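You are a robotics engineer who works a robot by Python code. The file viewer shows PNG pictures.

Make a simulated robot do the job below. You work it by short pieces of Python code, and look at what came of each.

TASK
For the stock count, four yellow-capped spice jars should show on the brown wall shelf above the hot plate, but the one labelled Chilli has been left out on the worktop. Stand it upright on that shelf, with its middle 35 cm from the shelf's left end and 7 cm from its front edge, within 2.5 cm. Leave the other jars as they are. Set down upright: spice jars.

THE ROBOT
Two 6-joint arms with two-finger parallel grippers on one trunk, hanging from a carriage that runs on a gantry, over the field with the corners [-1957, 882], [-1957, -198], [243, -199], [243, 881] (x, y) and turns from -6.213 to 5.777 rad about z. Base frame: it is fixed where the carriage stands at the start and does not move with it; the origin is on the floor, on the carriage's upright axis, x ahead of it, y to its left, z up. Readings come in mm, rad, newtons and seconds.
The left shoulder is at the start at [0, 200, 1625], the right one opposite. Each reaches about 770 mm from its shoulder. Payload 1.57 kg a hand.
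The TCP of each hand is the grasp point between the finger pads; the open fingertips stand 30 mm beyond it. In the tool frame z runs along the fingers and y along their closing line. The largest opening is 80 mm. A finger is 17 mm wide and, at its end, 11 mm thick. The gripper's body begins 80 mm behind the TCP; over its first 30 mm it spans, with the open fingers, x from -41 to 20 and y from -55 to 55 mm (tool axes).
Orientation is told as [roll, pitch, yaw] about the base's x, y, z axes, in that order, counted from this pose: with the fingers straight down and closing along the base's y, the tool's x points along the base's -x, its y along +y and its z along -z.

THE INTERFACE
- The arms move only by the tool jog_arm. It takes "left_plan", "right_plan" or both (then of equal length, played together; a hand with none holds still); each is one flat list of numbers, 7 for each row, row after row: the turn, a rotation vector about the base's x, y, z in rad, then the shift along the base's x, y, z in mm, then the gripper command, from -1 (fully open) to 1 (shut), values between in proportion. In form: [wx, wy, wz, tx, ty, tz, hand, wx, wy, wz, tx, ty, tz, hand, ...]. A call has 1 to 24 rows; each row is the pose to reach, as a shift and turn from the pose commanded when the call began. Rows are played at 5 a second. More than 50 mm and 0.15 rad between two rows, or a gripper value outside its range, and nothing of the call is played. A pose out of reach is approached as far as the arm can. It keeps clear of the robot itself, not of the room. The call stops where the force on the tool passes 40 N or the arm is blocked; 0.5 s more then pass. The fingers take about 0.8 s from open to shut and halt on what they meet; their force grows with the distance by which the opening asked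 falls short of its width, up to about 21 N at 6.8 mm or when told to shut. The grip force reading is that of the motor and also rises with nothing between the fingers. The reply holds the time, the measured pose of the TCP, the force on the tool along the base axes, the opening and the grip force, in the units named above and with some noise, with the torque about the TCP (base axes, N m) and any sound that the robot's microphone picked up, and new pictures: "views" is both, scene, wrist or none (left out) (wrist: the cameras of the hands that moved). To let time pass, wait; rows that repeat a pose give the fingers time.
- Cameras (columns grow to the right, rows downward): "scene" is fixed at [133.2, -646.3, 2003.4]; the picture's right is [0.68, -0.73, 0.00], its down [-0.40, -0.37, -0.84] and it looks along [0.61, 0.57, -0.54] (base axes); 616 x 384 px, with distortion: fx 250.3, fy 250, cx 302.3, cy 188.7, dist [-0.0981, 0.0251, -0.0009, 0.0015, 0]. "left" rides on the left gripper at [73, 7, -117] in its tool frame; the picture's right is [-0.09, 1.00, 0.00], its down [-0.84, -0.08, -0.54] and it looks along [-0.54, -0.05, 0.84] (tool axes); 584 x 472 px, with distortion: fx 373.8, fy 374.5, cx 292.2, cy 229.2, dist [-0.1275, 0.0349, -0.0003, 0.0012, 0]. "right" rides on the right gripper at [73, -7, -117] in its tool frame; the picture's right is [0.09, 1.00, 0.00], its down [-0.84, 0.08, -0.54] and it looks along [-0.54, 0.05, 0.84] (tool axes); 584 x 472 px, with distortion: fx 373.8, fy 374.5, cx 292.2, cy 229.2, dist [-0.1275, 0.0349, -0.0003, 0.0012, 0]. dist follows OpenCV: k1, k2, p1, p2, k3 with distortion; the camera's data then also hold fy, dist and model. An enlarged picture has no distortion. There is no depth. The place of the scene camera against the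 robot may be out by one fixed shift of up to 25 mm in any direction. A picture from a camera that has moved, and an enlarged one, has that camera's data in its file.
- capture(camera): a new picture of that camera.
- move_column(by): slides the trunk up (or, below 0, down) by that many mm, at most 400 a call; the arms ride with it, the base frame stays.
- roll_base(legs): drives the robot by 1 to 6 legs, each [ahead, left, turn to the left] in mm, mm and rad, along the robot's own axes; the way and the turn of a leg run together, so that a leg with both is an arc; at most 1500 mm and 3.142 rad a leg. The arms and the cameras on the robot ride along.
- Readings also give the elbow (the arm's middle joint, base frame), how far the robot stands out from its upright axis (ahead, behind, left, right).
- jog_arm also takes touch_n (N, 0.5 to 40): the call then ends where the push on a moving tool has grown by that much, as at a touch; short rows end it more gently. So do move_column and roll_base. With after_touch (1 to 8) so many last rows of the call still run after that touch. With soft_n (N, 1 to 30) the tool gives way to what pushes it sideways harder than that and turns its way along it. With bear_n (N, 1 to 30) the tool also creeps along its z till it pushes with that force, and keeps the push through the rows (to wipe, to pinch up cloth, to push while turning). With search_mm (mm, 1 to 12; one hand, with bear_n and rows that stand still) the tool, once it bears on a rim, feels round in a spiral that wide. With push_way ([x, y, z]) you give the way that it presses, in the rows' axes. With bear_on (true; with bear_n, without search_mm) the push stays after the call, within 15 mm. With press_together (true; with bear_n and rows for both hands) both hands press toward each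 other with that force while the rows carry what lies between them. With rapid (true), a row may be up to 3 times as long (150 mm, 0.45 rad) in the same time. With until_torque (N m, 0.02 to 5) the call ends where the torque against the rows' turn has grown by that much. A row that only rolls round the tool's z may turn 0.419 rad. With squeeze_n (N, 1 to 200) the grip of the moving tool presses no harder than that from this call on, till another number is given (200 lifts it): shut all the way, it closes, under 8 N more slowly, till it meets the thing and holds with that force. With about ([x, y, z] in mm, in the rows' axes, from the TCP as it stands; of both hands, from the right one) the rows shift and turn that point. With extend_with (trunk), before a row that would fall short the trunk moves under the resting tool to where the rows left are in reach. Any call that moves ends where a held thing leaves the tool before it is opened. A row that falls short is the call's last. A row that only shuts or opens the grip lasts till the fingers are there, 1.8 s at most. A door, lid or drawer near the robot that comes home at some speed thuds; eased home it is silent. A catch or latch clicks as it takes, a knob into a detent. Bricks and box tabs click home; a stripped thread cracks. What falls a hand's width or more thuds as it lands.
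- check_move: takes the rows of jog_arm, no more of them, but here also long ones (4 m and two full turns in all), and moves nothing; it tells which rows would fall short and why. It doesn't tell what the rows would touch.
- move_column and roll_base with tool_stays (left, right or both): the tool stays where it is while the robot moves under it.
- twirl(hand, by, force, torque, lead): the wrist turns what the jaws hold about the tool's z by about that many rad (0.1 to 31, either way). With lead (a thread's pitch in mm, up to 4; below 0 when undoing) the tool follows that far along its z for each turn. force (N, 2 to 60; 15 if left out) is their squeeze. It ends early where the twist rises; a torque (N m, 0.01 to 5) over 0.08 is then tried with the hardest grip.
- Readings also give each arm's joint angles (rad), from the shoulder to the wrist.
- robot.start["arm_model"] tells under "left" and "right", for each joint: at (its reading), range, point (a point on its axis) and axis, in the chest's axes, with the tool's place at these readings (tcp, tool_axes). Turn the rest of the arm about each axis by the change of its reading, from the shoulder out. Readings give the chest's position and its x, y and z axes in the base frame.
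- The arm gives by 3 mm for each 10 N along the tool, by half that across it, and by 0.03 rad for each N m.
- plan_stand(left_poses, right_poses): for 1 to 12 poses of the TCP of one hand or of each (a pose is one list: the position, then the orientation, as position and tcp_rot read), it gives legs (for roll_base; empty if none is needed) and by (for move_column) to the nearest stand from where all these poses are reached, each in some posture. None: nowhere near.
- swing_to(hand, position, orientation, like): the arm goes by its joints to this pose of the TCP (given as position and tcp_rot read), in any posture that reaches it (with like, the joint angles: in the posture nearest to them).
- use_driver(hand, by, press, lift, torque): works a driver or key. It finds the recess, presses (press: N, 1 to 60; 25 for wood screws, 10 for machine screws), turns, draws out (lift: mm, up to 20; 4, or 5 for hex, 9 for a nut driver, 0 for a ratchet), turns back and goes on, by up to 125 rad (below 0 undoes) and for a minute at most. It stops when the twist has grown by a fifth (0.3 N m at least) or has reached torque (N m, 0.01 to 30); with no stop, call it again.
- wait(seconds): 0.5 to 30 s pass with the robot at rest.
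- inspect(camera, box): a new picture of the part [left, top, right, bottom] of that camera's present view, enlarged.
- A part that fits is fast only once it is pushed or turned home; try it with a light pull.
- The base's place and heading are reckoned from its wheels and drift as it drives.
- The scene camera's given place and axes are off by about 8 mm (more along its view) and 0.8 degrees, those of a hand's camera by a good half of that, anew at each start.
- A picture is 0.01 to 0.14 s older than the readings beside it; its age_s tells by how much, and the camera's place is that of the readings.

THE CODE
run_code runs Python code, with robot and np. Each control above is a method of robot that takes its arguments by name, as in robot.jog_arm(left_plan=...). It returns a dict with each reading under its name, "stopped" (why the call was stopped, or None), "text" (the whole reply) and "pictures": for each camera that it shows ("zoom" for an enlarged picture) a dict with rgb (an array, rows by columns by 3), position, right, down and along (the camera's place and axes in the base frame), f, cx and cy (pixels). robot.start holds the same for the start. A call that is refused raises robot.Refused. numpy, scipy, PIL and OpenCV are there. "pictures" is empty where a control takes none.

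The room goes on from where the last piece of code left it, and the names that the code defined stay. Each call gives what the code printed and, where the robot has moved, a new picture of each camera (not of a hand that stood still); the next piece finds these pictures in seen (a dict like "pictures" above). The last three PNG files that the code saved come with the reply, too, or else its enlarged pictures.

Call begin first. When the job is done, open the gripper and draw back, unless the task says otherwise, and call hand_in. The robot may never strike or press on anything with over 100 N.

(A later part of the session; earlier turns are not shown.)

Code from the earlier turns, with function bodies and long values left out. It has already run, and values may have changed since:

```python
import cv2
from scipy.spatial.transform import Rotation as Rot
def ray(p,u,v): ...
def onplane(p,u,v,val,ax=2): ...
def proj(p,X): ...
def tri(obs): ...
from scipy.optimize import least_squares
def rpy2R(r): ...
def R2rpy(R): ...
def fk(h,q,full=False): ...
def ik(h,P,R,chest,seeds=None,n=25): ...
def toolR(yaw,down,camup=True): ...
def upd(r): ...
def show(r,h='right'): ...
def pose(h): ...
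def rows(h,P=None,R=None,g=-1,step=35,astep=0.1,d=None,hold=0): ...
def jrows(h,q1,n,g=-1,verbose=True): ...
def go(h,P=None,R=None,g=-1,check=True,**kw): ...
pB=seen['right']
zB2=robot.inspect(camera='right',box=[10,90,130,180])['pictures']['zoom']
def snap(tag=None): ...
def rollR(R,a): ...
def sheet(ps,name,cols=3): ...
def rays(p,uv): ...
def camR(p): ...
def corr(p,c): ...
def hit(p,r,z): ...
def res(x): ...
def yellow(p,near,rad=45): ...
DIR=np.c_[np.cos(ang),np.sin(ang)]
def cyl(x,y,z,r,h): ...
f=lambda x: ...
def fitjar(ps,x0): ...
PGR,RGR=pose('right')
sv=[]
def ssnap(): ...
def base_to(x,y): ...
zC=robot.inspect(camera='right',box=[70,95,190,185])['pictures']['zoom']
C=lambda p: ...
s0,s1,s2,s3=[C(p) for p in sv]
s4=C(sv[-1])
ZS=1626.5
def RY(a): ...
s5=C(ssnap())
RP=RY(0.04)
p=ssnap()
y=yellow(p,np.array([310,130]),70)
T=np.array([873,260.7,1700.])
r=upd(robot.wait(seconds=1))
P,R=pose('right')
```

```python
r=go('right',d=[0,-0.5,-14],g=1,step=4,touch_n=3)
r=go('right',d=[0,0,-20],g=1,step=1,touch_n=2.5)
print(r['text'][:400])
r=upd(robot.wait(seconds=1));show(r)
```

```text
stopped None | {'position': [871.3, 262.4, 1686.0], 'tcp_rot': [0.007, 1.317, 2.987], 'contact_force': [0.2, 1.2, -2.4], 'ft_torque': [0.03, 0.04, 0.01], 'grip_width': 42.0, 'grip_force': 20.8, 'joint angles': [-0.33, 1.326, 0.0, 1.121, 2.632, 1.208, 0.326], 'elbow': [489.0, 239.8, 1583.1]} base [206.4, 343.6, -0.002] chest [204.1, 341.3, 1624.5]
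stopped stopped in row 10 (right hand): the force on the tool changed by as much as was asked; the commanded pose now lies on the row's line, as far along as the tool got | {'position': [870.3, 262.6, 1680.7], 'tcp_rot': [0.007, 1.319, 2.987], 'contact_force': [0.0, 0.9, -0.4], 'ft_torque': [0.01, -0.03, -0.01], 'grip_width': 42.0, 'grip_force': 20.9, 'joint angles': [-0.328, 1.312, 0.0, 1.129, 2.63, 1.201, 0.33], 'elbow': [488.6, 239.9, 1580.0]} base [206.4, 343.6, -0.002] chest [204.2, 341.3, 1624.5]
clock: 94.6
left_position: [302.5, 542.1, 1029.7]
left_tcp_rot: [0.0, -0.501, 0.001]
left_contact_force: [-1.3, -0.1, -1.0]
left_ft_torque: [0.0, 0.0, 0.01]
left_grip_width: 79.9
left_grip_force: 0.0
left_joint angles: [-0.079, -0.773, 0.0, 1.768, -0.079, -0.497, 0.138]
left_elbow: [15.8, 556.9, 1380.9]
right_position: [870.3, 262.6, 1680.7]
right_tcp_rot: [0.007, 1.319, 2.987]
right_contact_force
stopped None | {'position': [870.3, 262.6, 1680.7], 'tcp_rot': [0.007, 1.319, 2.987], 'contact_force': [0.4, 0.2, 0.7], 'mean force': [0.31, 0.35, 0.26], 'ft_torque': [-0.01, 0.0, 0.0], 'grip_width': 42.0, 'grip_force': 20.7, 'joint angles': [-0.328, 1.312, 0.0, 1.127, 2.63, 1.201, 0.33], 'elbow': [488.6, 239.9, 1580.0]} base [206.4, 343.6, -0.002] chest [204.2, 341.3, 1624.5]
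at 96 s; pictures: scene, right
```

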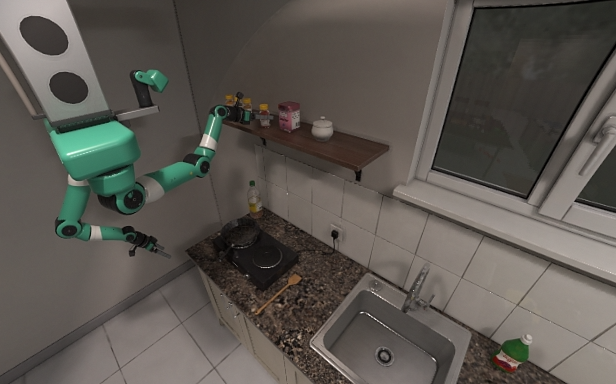

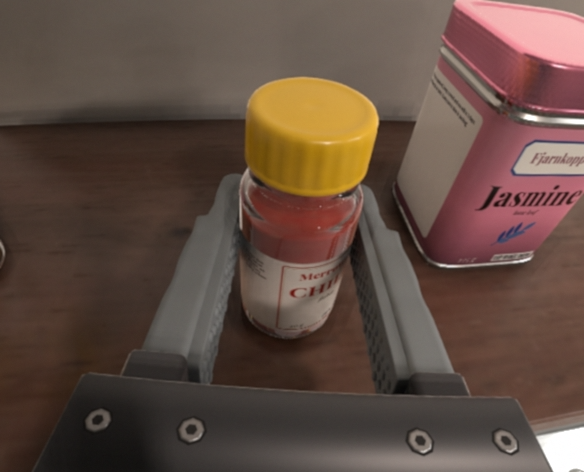

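```python
pl=[]
for g in (0.3,0.1,0.0,-0.1,-0.2,-0.3,-0.45,-0.6,-0.6): pl+=[0,0,0,0,0,0,g]
r=upd(robot.jog_arm(right_plan=pl));show(r)
r=upd(robot.wait(seconds=1));show(r)
p=ssnap();y=yellow(p,np.array([310,130]),70);print(y.mean(0),len(y))
```

```text
stopped None | {'position': [872.0, 261.5, 1680.1], 'tcp_rot': [0.025, 1.317, 3.005], 'contact_force': [-0.1, -0.2, -0.1], 'mean force': [-0.09, -0.08, -0.12], 'ft_torque': [0.0, 0.03, 0.01], 'grip_width': 64.0, 'grip_force': 0.0, 'joint angles': [-0.328, 1.314, 0.0, 1.122, 2.632, 1.201, 0.326], 'elbow': [486.4, 239.9, 1582.0]} base [206.4, 343.6, -0.002] chest [204.2, 341.3, 1624.5]
stopped None | {'position': [872.1, 261.4, 1680.0], 'tcp_rot': [0.025, 1.317, 3.005], 'contact_force': [0.2, 0.1, 0.0], 'mean force': [-0.31, -0.01, -0.15], 'ft_torque': [-0.02, -0.01, 0.0], 'grip_width': 64.0, 'grip_force': 0.1, 'joint angles': [-0.328, 1.314, 0.0, 1.122, 2.632, 1.201, 0.326], 'elbow': [486.4, 239.9, 1582.0]} base [206.4, 343.6, -0.002] chest [204.2, 341.3, 1624.5]
[309.11 136.45] 13085
at 100 s; pictures: scene, right
```

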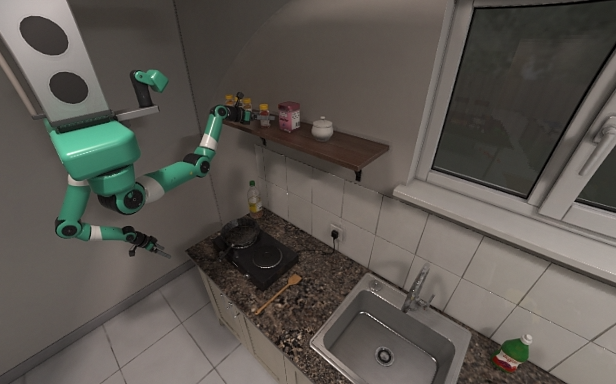

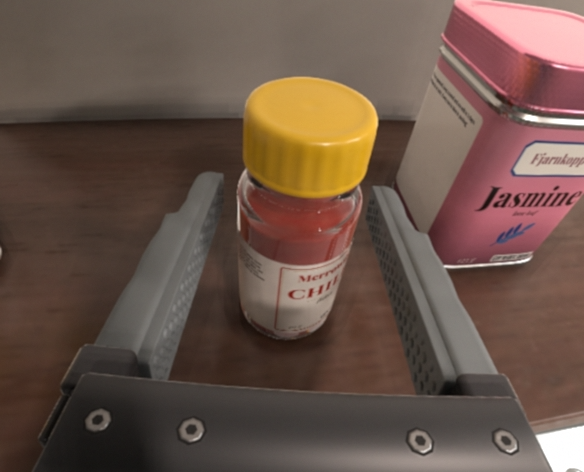

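```python
P,R=pose('right')
r=go('right',d=-120*R[:,2],g=-0.6,step=12,touch_n=5)
fv=[ssnap()]
r=go('right',[690,330,1740],toolR(0.0,0.1),g=-1,step=25,hold=1);fv.append(ssnap())
r=go('right',[690,440,1750],toolR(0.05,0.05),g=-1,step=25,hold=1);fv.append(ssnap())
r=go('right',[640,440,1790],toolR(0.05,0.05),g=-1,step=25,hold=1);fv.append(ssnap())
sheet(fv,'fv.png',2)
```

```text
stopped None | {'position': [758.3, 281.3, 1710.2], 'tcp_rot': [0.025, 1.317, 3.004], 'contact_force': [0.0, 0.5, 0.0], 'ft_torque': [-0.01, 0.03, 0.01], 'grip_width': 64.0, 'grip_force': 0.0, 'joint angles': [-0.473, 1.199, 0.0, 1.707, 2.529, 1.634, 0.133], 'elbow': [466.3, 278.4, 1543.1]} base [206.4, 343.6, -0.002] chest [204.2, 341.3, 1624.5]
stopped None | {'position': [689.4, 331.1, 1743.2], 'tcp_rot': [-0.049, 1.473, 3.085], 'contact_force': [-0.3, -1.0, -0.1], 'ft_torque': [-0.02, -0.01, 0.01], 'grip_width': 80.0, 'grip_force': 0.0, 'joint angles': [-0.625, 1.143, 0.0, 1.995, 2.512, 1.667, 0.007], 'elbow': [437.4, 314.5, 1530.2]} base [206.4, 343.6, -0.002] chest [204.2, 341.3, 1624.5]
stopped None | {'position': [691.7, 439.8, 1747.3], 'tcp_rot': [0.096, 1.521, -2.995], 'contact_force': [-0.8, 0.5, 0.6], 'ft_torque': [-0.02, 0.01, 0.0], 'grip_width': 80.0, 'grip_force': 0.1, 'joint angles': [-0.827, 1.187, 0.0, 1.682, 2.356, 1.426, 0.187], 'elbow': [401.8, 357.1, 1542.7]} base [206.4, 343.6, -0.002] chest [204.2, 341.3, 1624.5]
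stopped None | {'position': [638.1, 439.4, 1789.2], 'tcp_rot': [-0.018, 1.517, -3.107], 'contact_force': [0.0, -1.2, 0.7], 'ft_torque': [-0.01, 0.0, -0.01], 'grip_width': 80.0, 'grip_force': 0.0, 'joint angles': [-0.934, 1.286, 0.0, 1.768, 2.264, 1.571, 0.068], 'elbow': [381.4, 384.6, 1569.6]} base [206.4, 343.6, -0.002] chest [204.2, 341.3, 1624.5]
at 112 s; pictures: scene, right, fv.png
```

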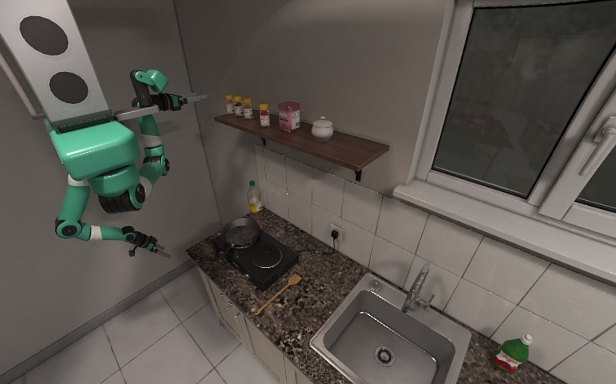

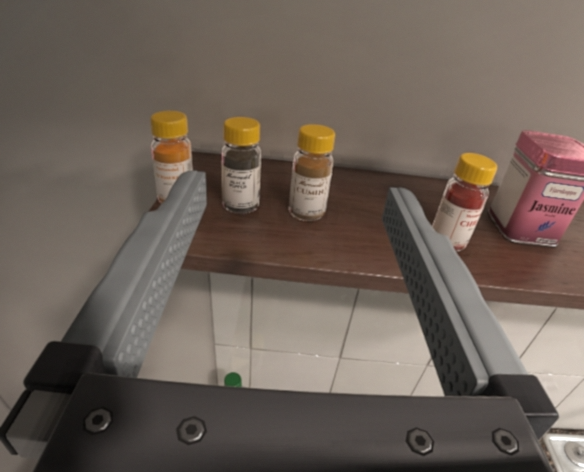

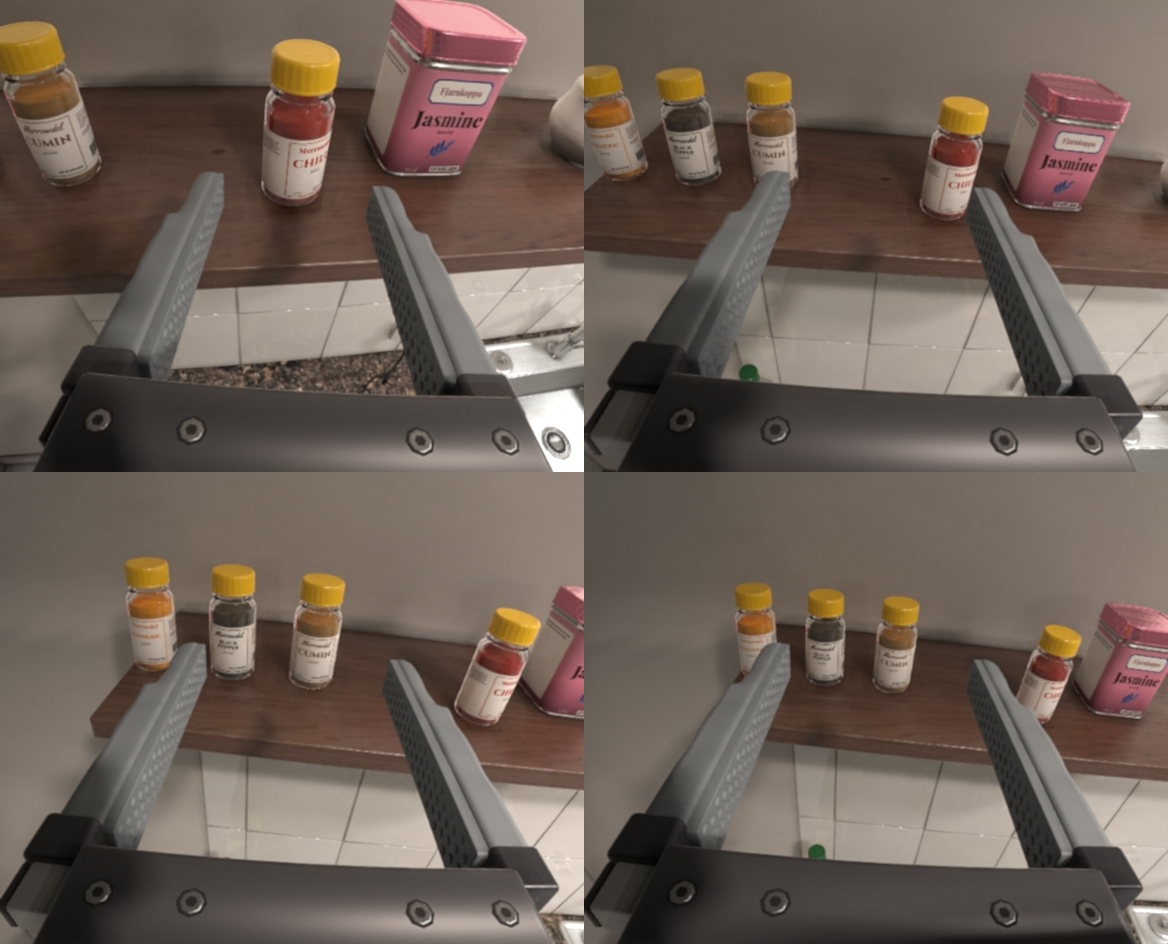

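```python
def yellow2(p,near,rad=40):
    hsv=cv2.cvtColor(p['rgb'].astype(np.uint8),cv2.COLOR_RGB2HSV)
    m=((hsv[...,0]>=18)&(hsv[...,0]<=32)&(hsv[...,1]>165)&(hsv[...,2]>90)).astype(np.uint8)
    m=cv2.morphologyEx(m,cv2.MORPH_OPEN,np.ones((5,5),np.uint8))
    n,lab,st,ce=cv2.connectedComponentsWithStats(m)
    i=min(range(1,n),key=lambda i:np.linalg.norm(ce[i]-near));return np.argwhere(lab==i)[:,::-1].astype(float)
F=[C(p) for p in fv]
def fit3(ps,x0):
    ob=[(p,(yellow2(p,proj(p,[x0[0],x0[1],x0[2]-8])[0])@DIR.T).max(0)+.4) for p in ps]
    o=least_squares(lambda x:np.concatenate([(proj(p,cyl(*x))@DIR.T).max(0)-s for p,s in ob]),list(x0)+[19,17]);return o.x,round(np.sqrt(np.mean(o.fun**2)),2)
J,e=fit3(F,[872,261,1732]);print('chilli',J,e)
print('cumin',fit3(F[1:],[903,427,1730]),'pepper',fit3(F[1:],[902,507,1730]),'turm',fit3(F[2:],[902,587,1730]))
print('corner tri',tri([(F[2],90,719-472),(s5,127.5,246),(C(zC),136,307),(C(zB2),77,204)]))
for z in (1626.5,1630,1632.5):
    FL=onplane(F[2],90,719-472,z);E=[onplane(F[2],300,748-472,z),onplane(F[1],900-584,256,z),onplane(F[0],300,264,z)]
    print(z,'FL',FL,'edge x',[round(a[0],1) for a in E],'-> from left',round(FL[1]-J[1],1),'from front',round(J[0]-np.mean([a[0] for a in E]),1))
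r=go('right',[600,300,1700],toolR(-0.1,0.1),g=-1,step=25)
base_to(20,345)
za=robot.inspect(camera='scene',box=[205,80,345,160])
zb=robot.inspect(camera='scene',box=[180,170,420,360])
```

```text
chilli [ 869.95  263.28 1728.77   18.     13.9 ] 2.16
cumin (array([ 902.2 ,  427.7 , 1730.45,   17.85,   16.66]), np.float64(0.48)) pepper (array([ 902.94,  508.21, 1729.49,   18.02,   15.88]), np.float64(0.69)) turm (array([ 894.75,  585.13, 1733.06,   17.18,   16.13]), np.float64(0.28))
corner tri (array([ 802.97,  611.08, 1626.37]), [0.5, 0.5, 0.8, 0.7])
1626.5 FL [ 802.39  611.32 1626.5 ] edge x [np.float64(798.5), np.float64(803.4), np.float64(802.6)] -> from left 348.0 from front 68.5
1630 FL [ 798.49  608.41 1630.  ] edge x [np.float64(794.7), np.float64(799.5), np.float64(800.0)] -> from left 345.1 from front 71.9
1632.5 FL [ 795.7   606.34 1632.5 ] edge x [np.float64(791.9), np.float64(796.8), np.float64(798.2)] -> from left 343.1 from front 74.3
NOT MOVED: right hand would fall short: row 2, 3, 4, 5, 6, 7 (row 2: the arm would meet the robot's body; short by 21.0 mm and 0.017 rad; another posture of the arm reaches the last pose; with extend_with the robot looks for a place from which the rows are in reach)
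Traceback (most recent call last):
  File "code32", line 18, in <module>
    r=go('right',[600,300,1700],toolR(-0.1,0.1),g=-1,step=25)
  File "code8", line 8, in go
    print('NOT MOVED:',t);raise RuntimeError('unreachable')
                          ^^^^^^^^^^^^^^^^^^^^^^^^^^^^^^^^^
RuntimeError: unreachable
at 112 s; pictures: scene
```

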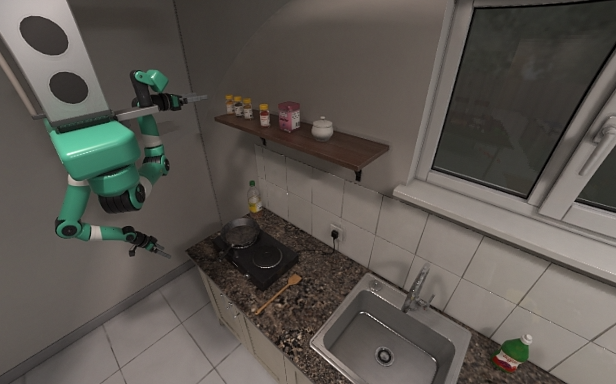

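```python
base_to(20,345)
za=robot.inspect(camera='scene',box=[200,80,410,200])
zb=robot.inspect(camera='scene',box=[180,170,420,360])
```

```text
stopped None | {'position': [455.6, 439.1, 1790.6], 'tcp_rot': [-0.014, 1.518, -3.103], 'contact_force': [0.1, 0.5, -0.4], 'ft_torque': [0.0, 0.01, 0.01], 'grip_width': 80.0, 'grip_force': 0.1, 'joint angles': [-0.934, 1.286, 0.0, 1.768, 2.264, 1.569, 0.068], 'elbow': [196.7, 383.9, 1572.4]} base [20.9, 347.3, -0.0] chest [20.9, 343.1, 1624.1]
at 113 s; pictures: scene, right, left, 156_zoom.png, 157_zoom.png
```

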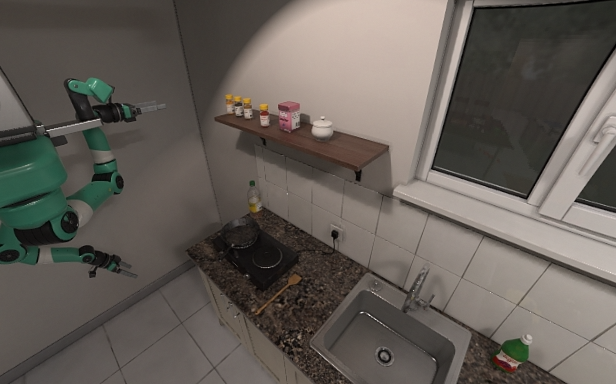

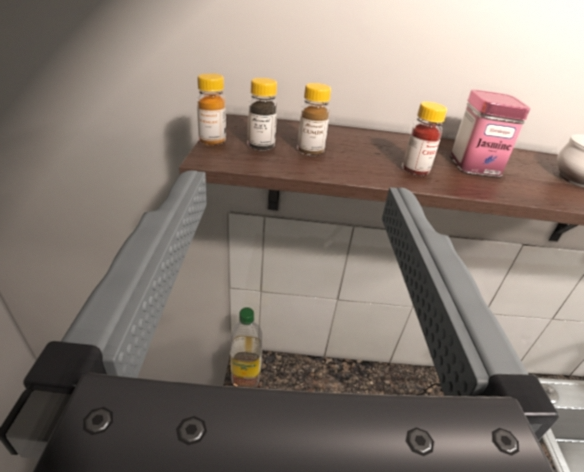

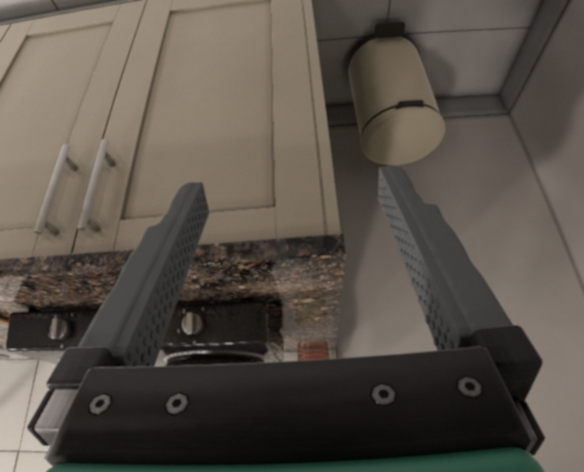

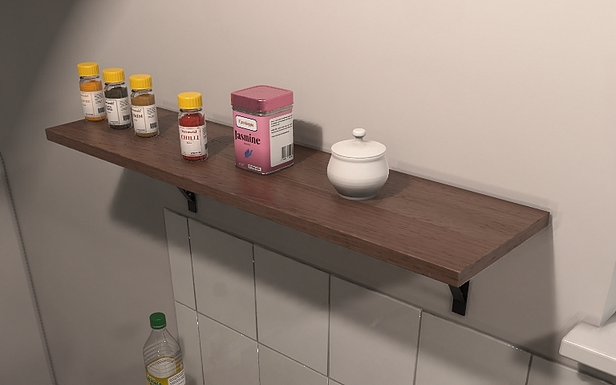

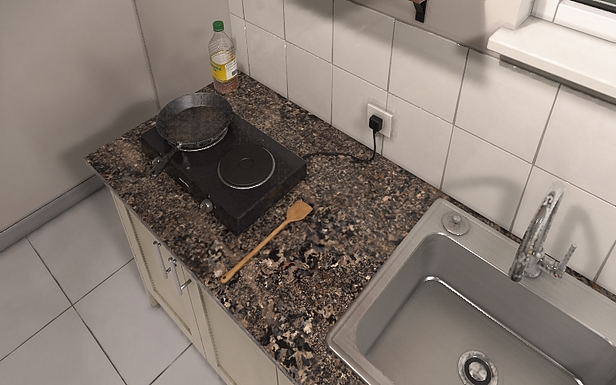

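Request:
hand_in()

```text
Handed in.
```

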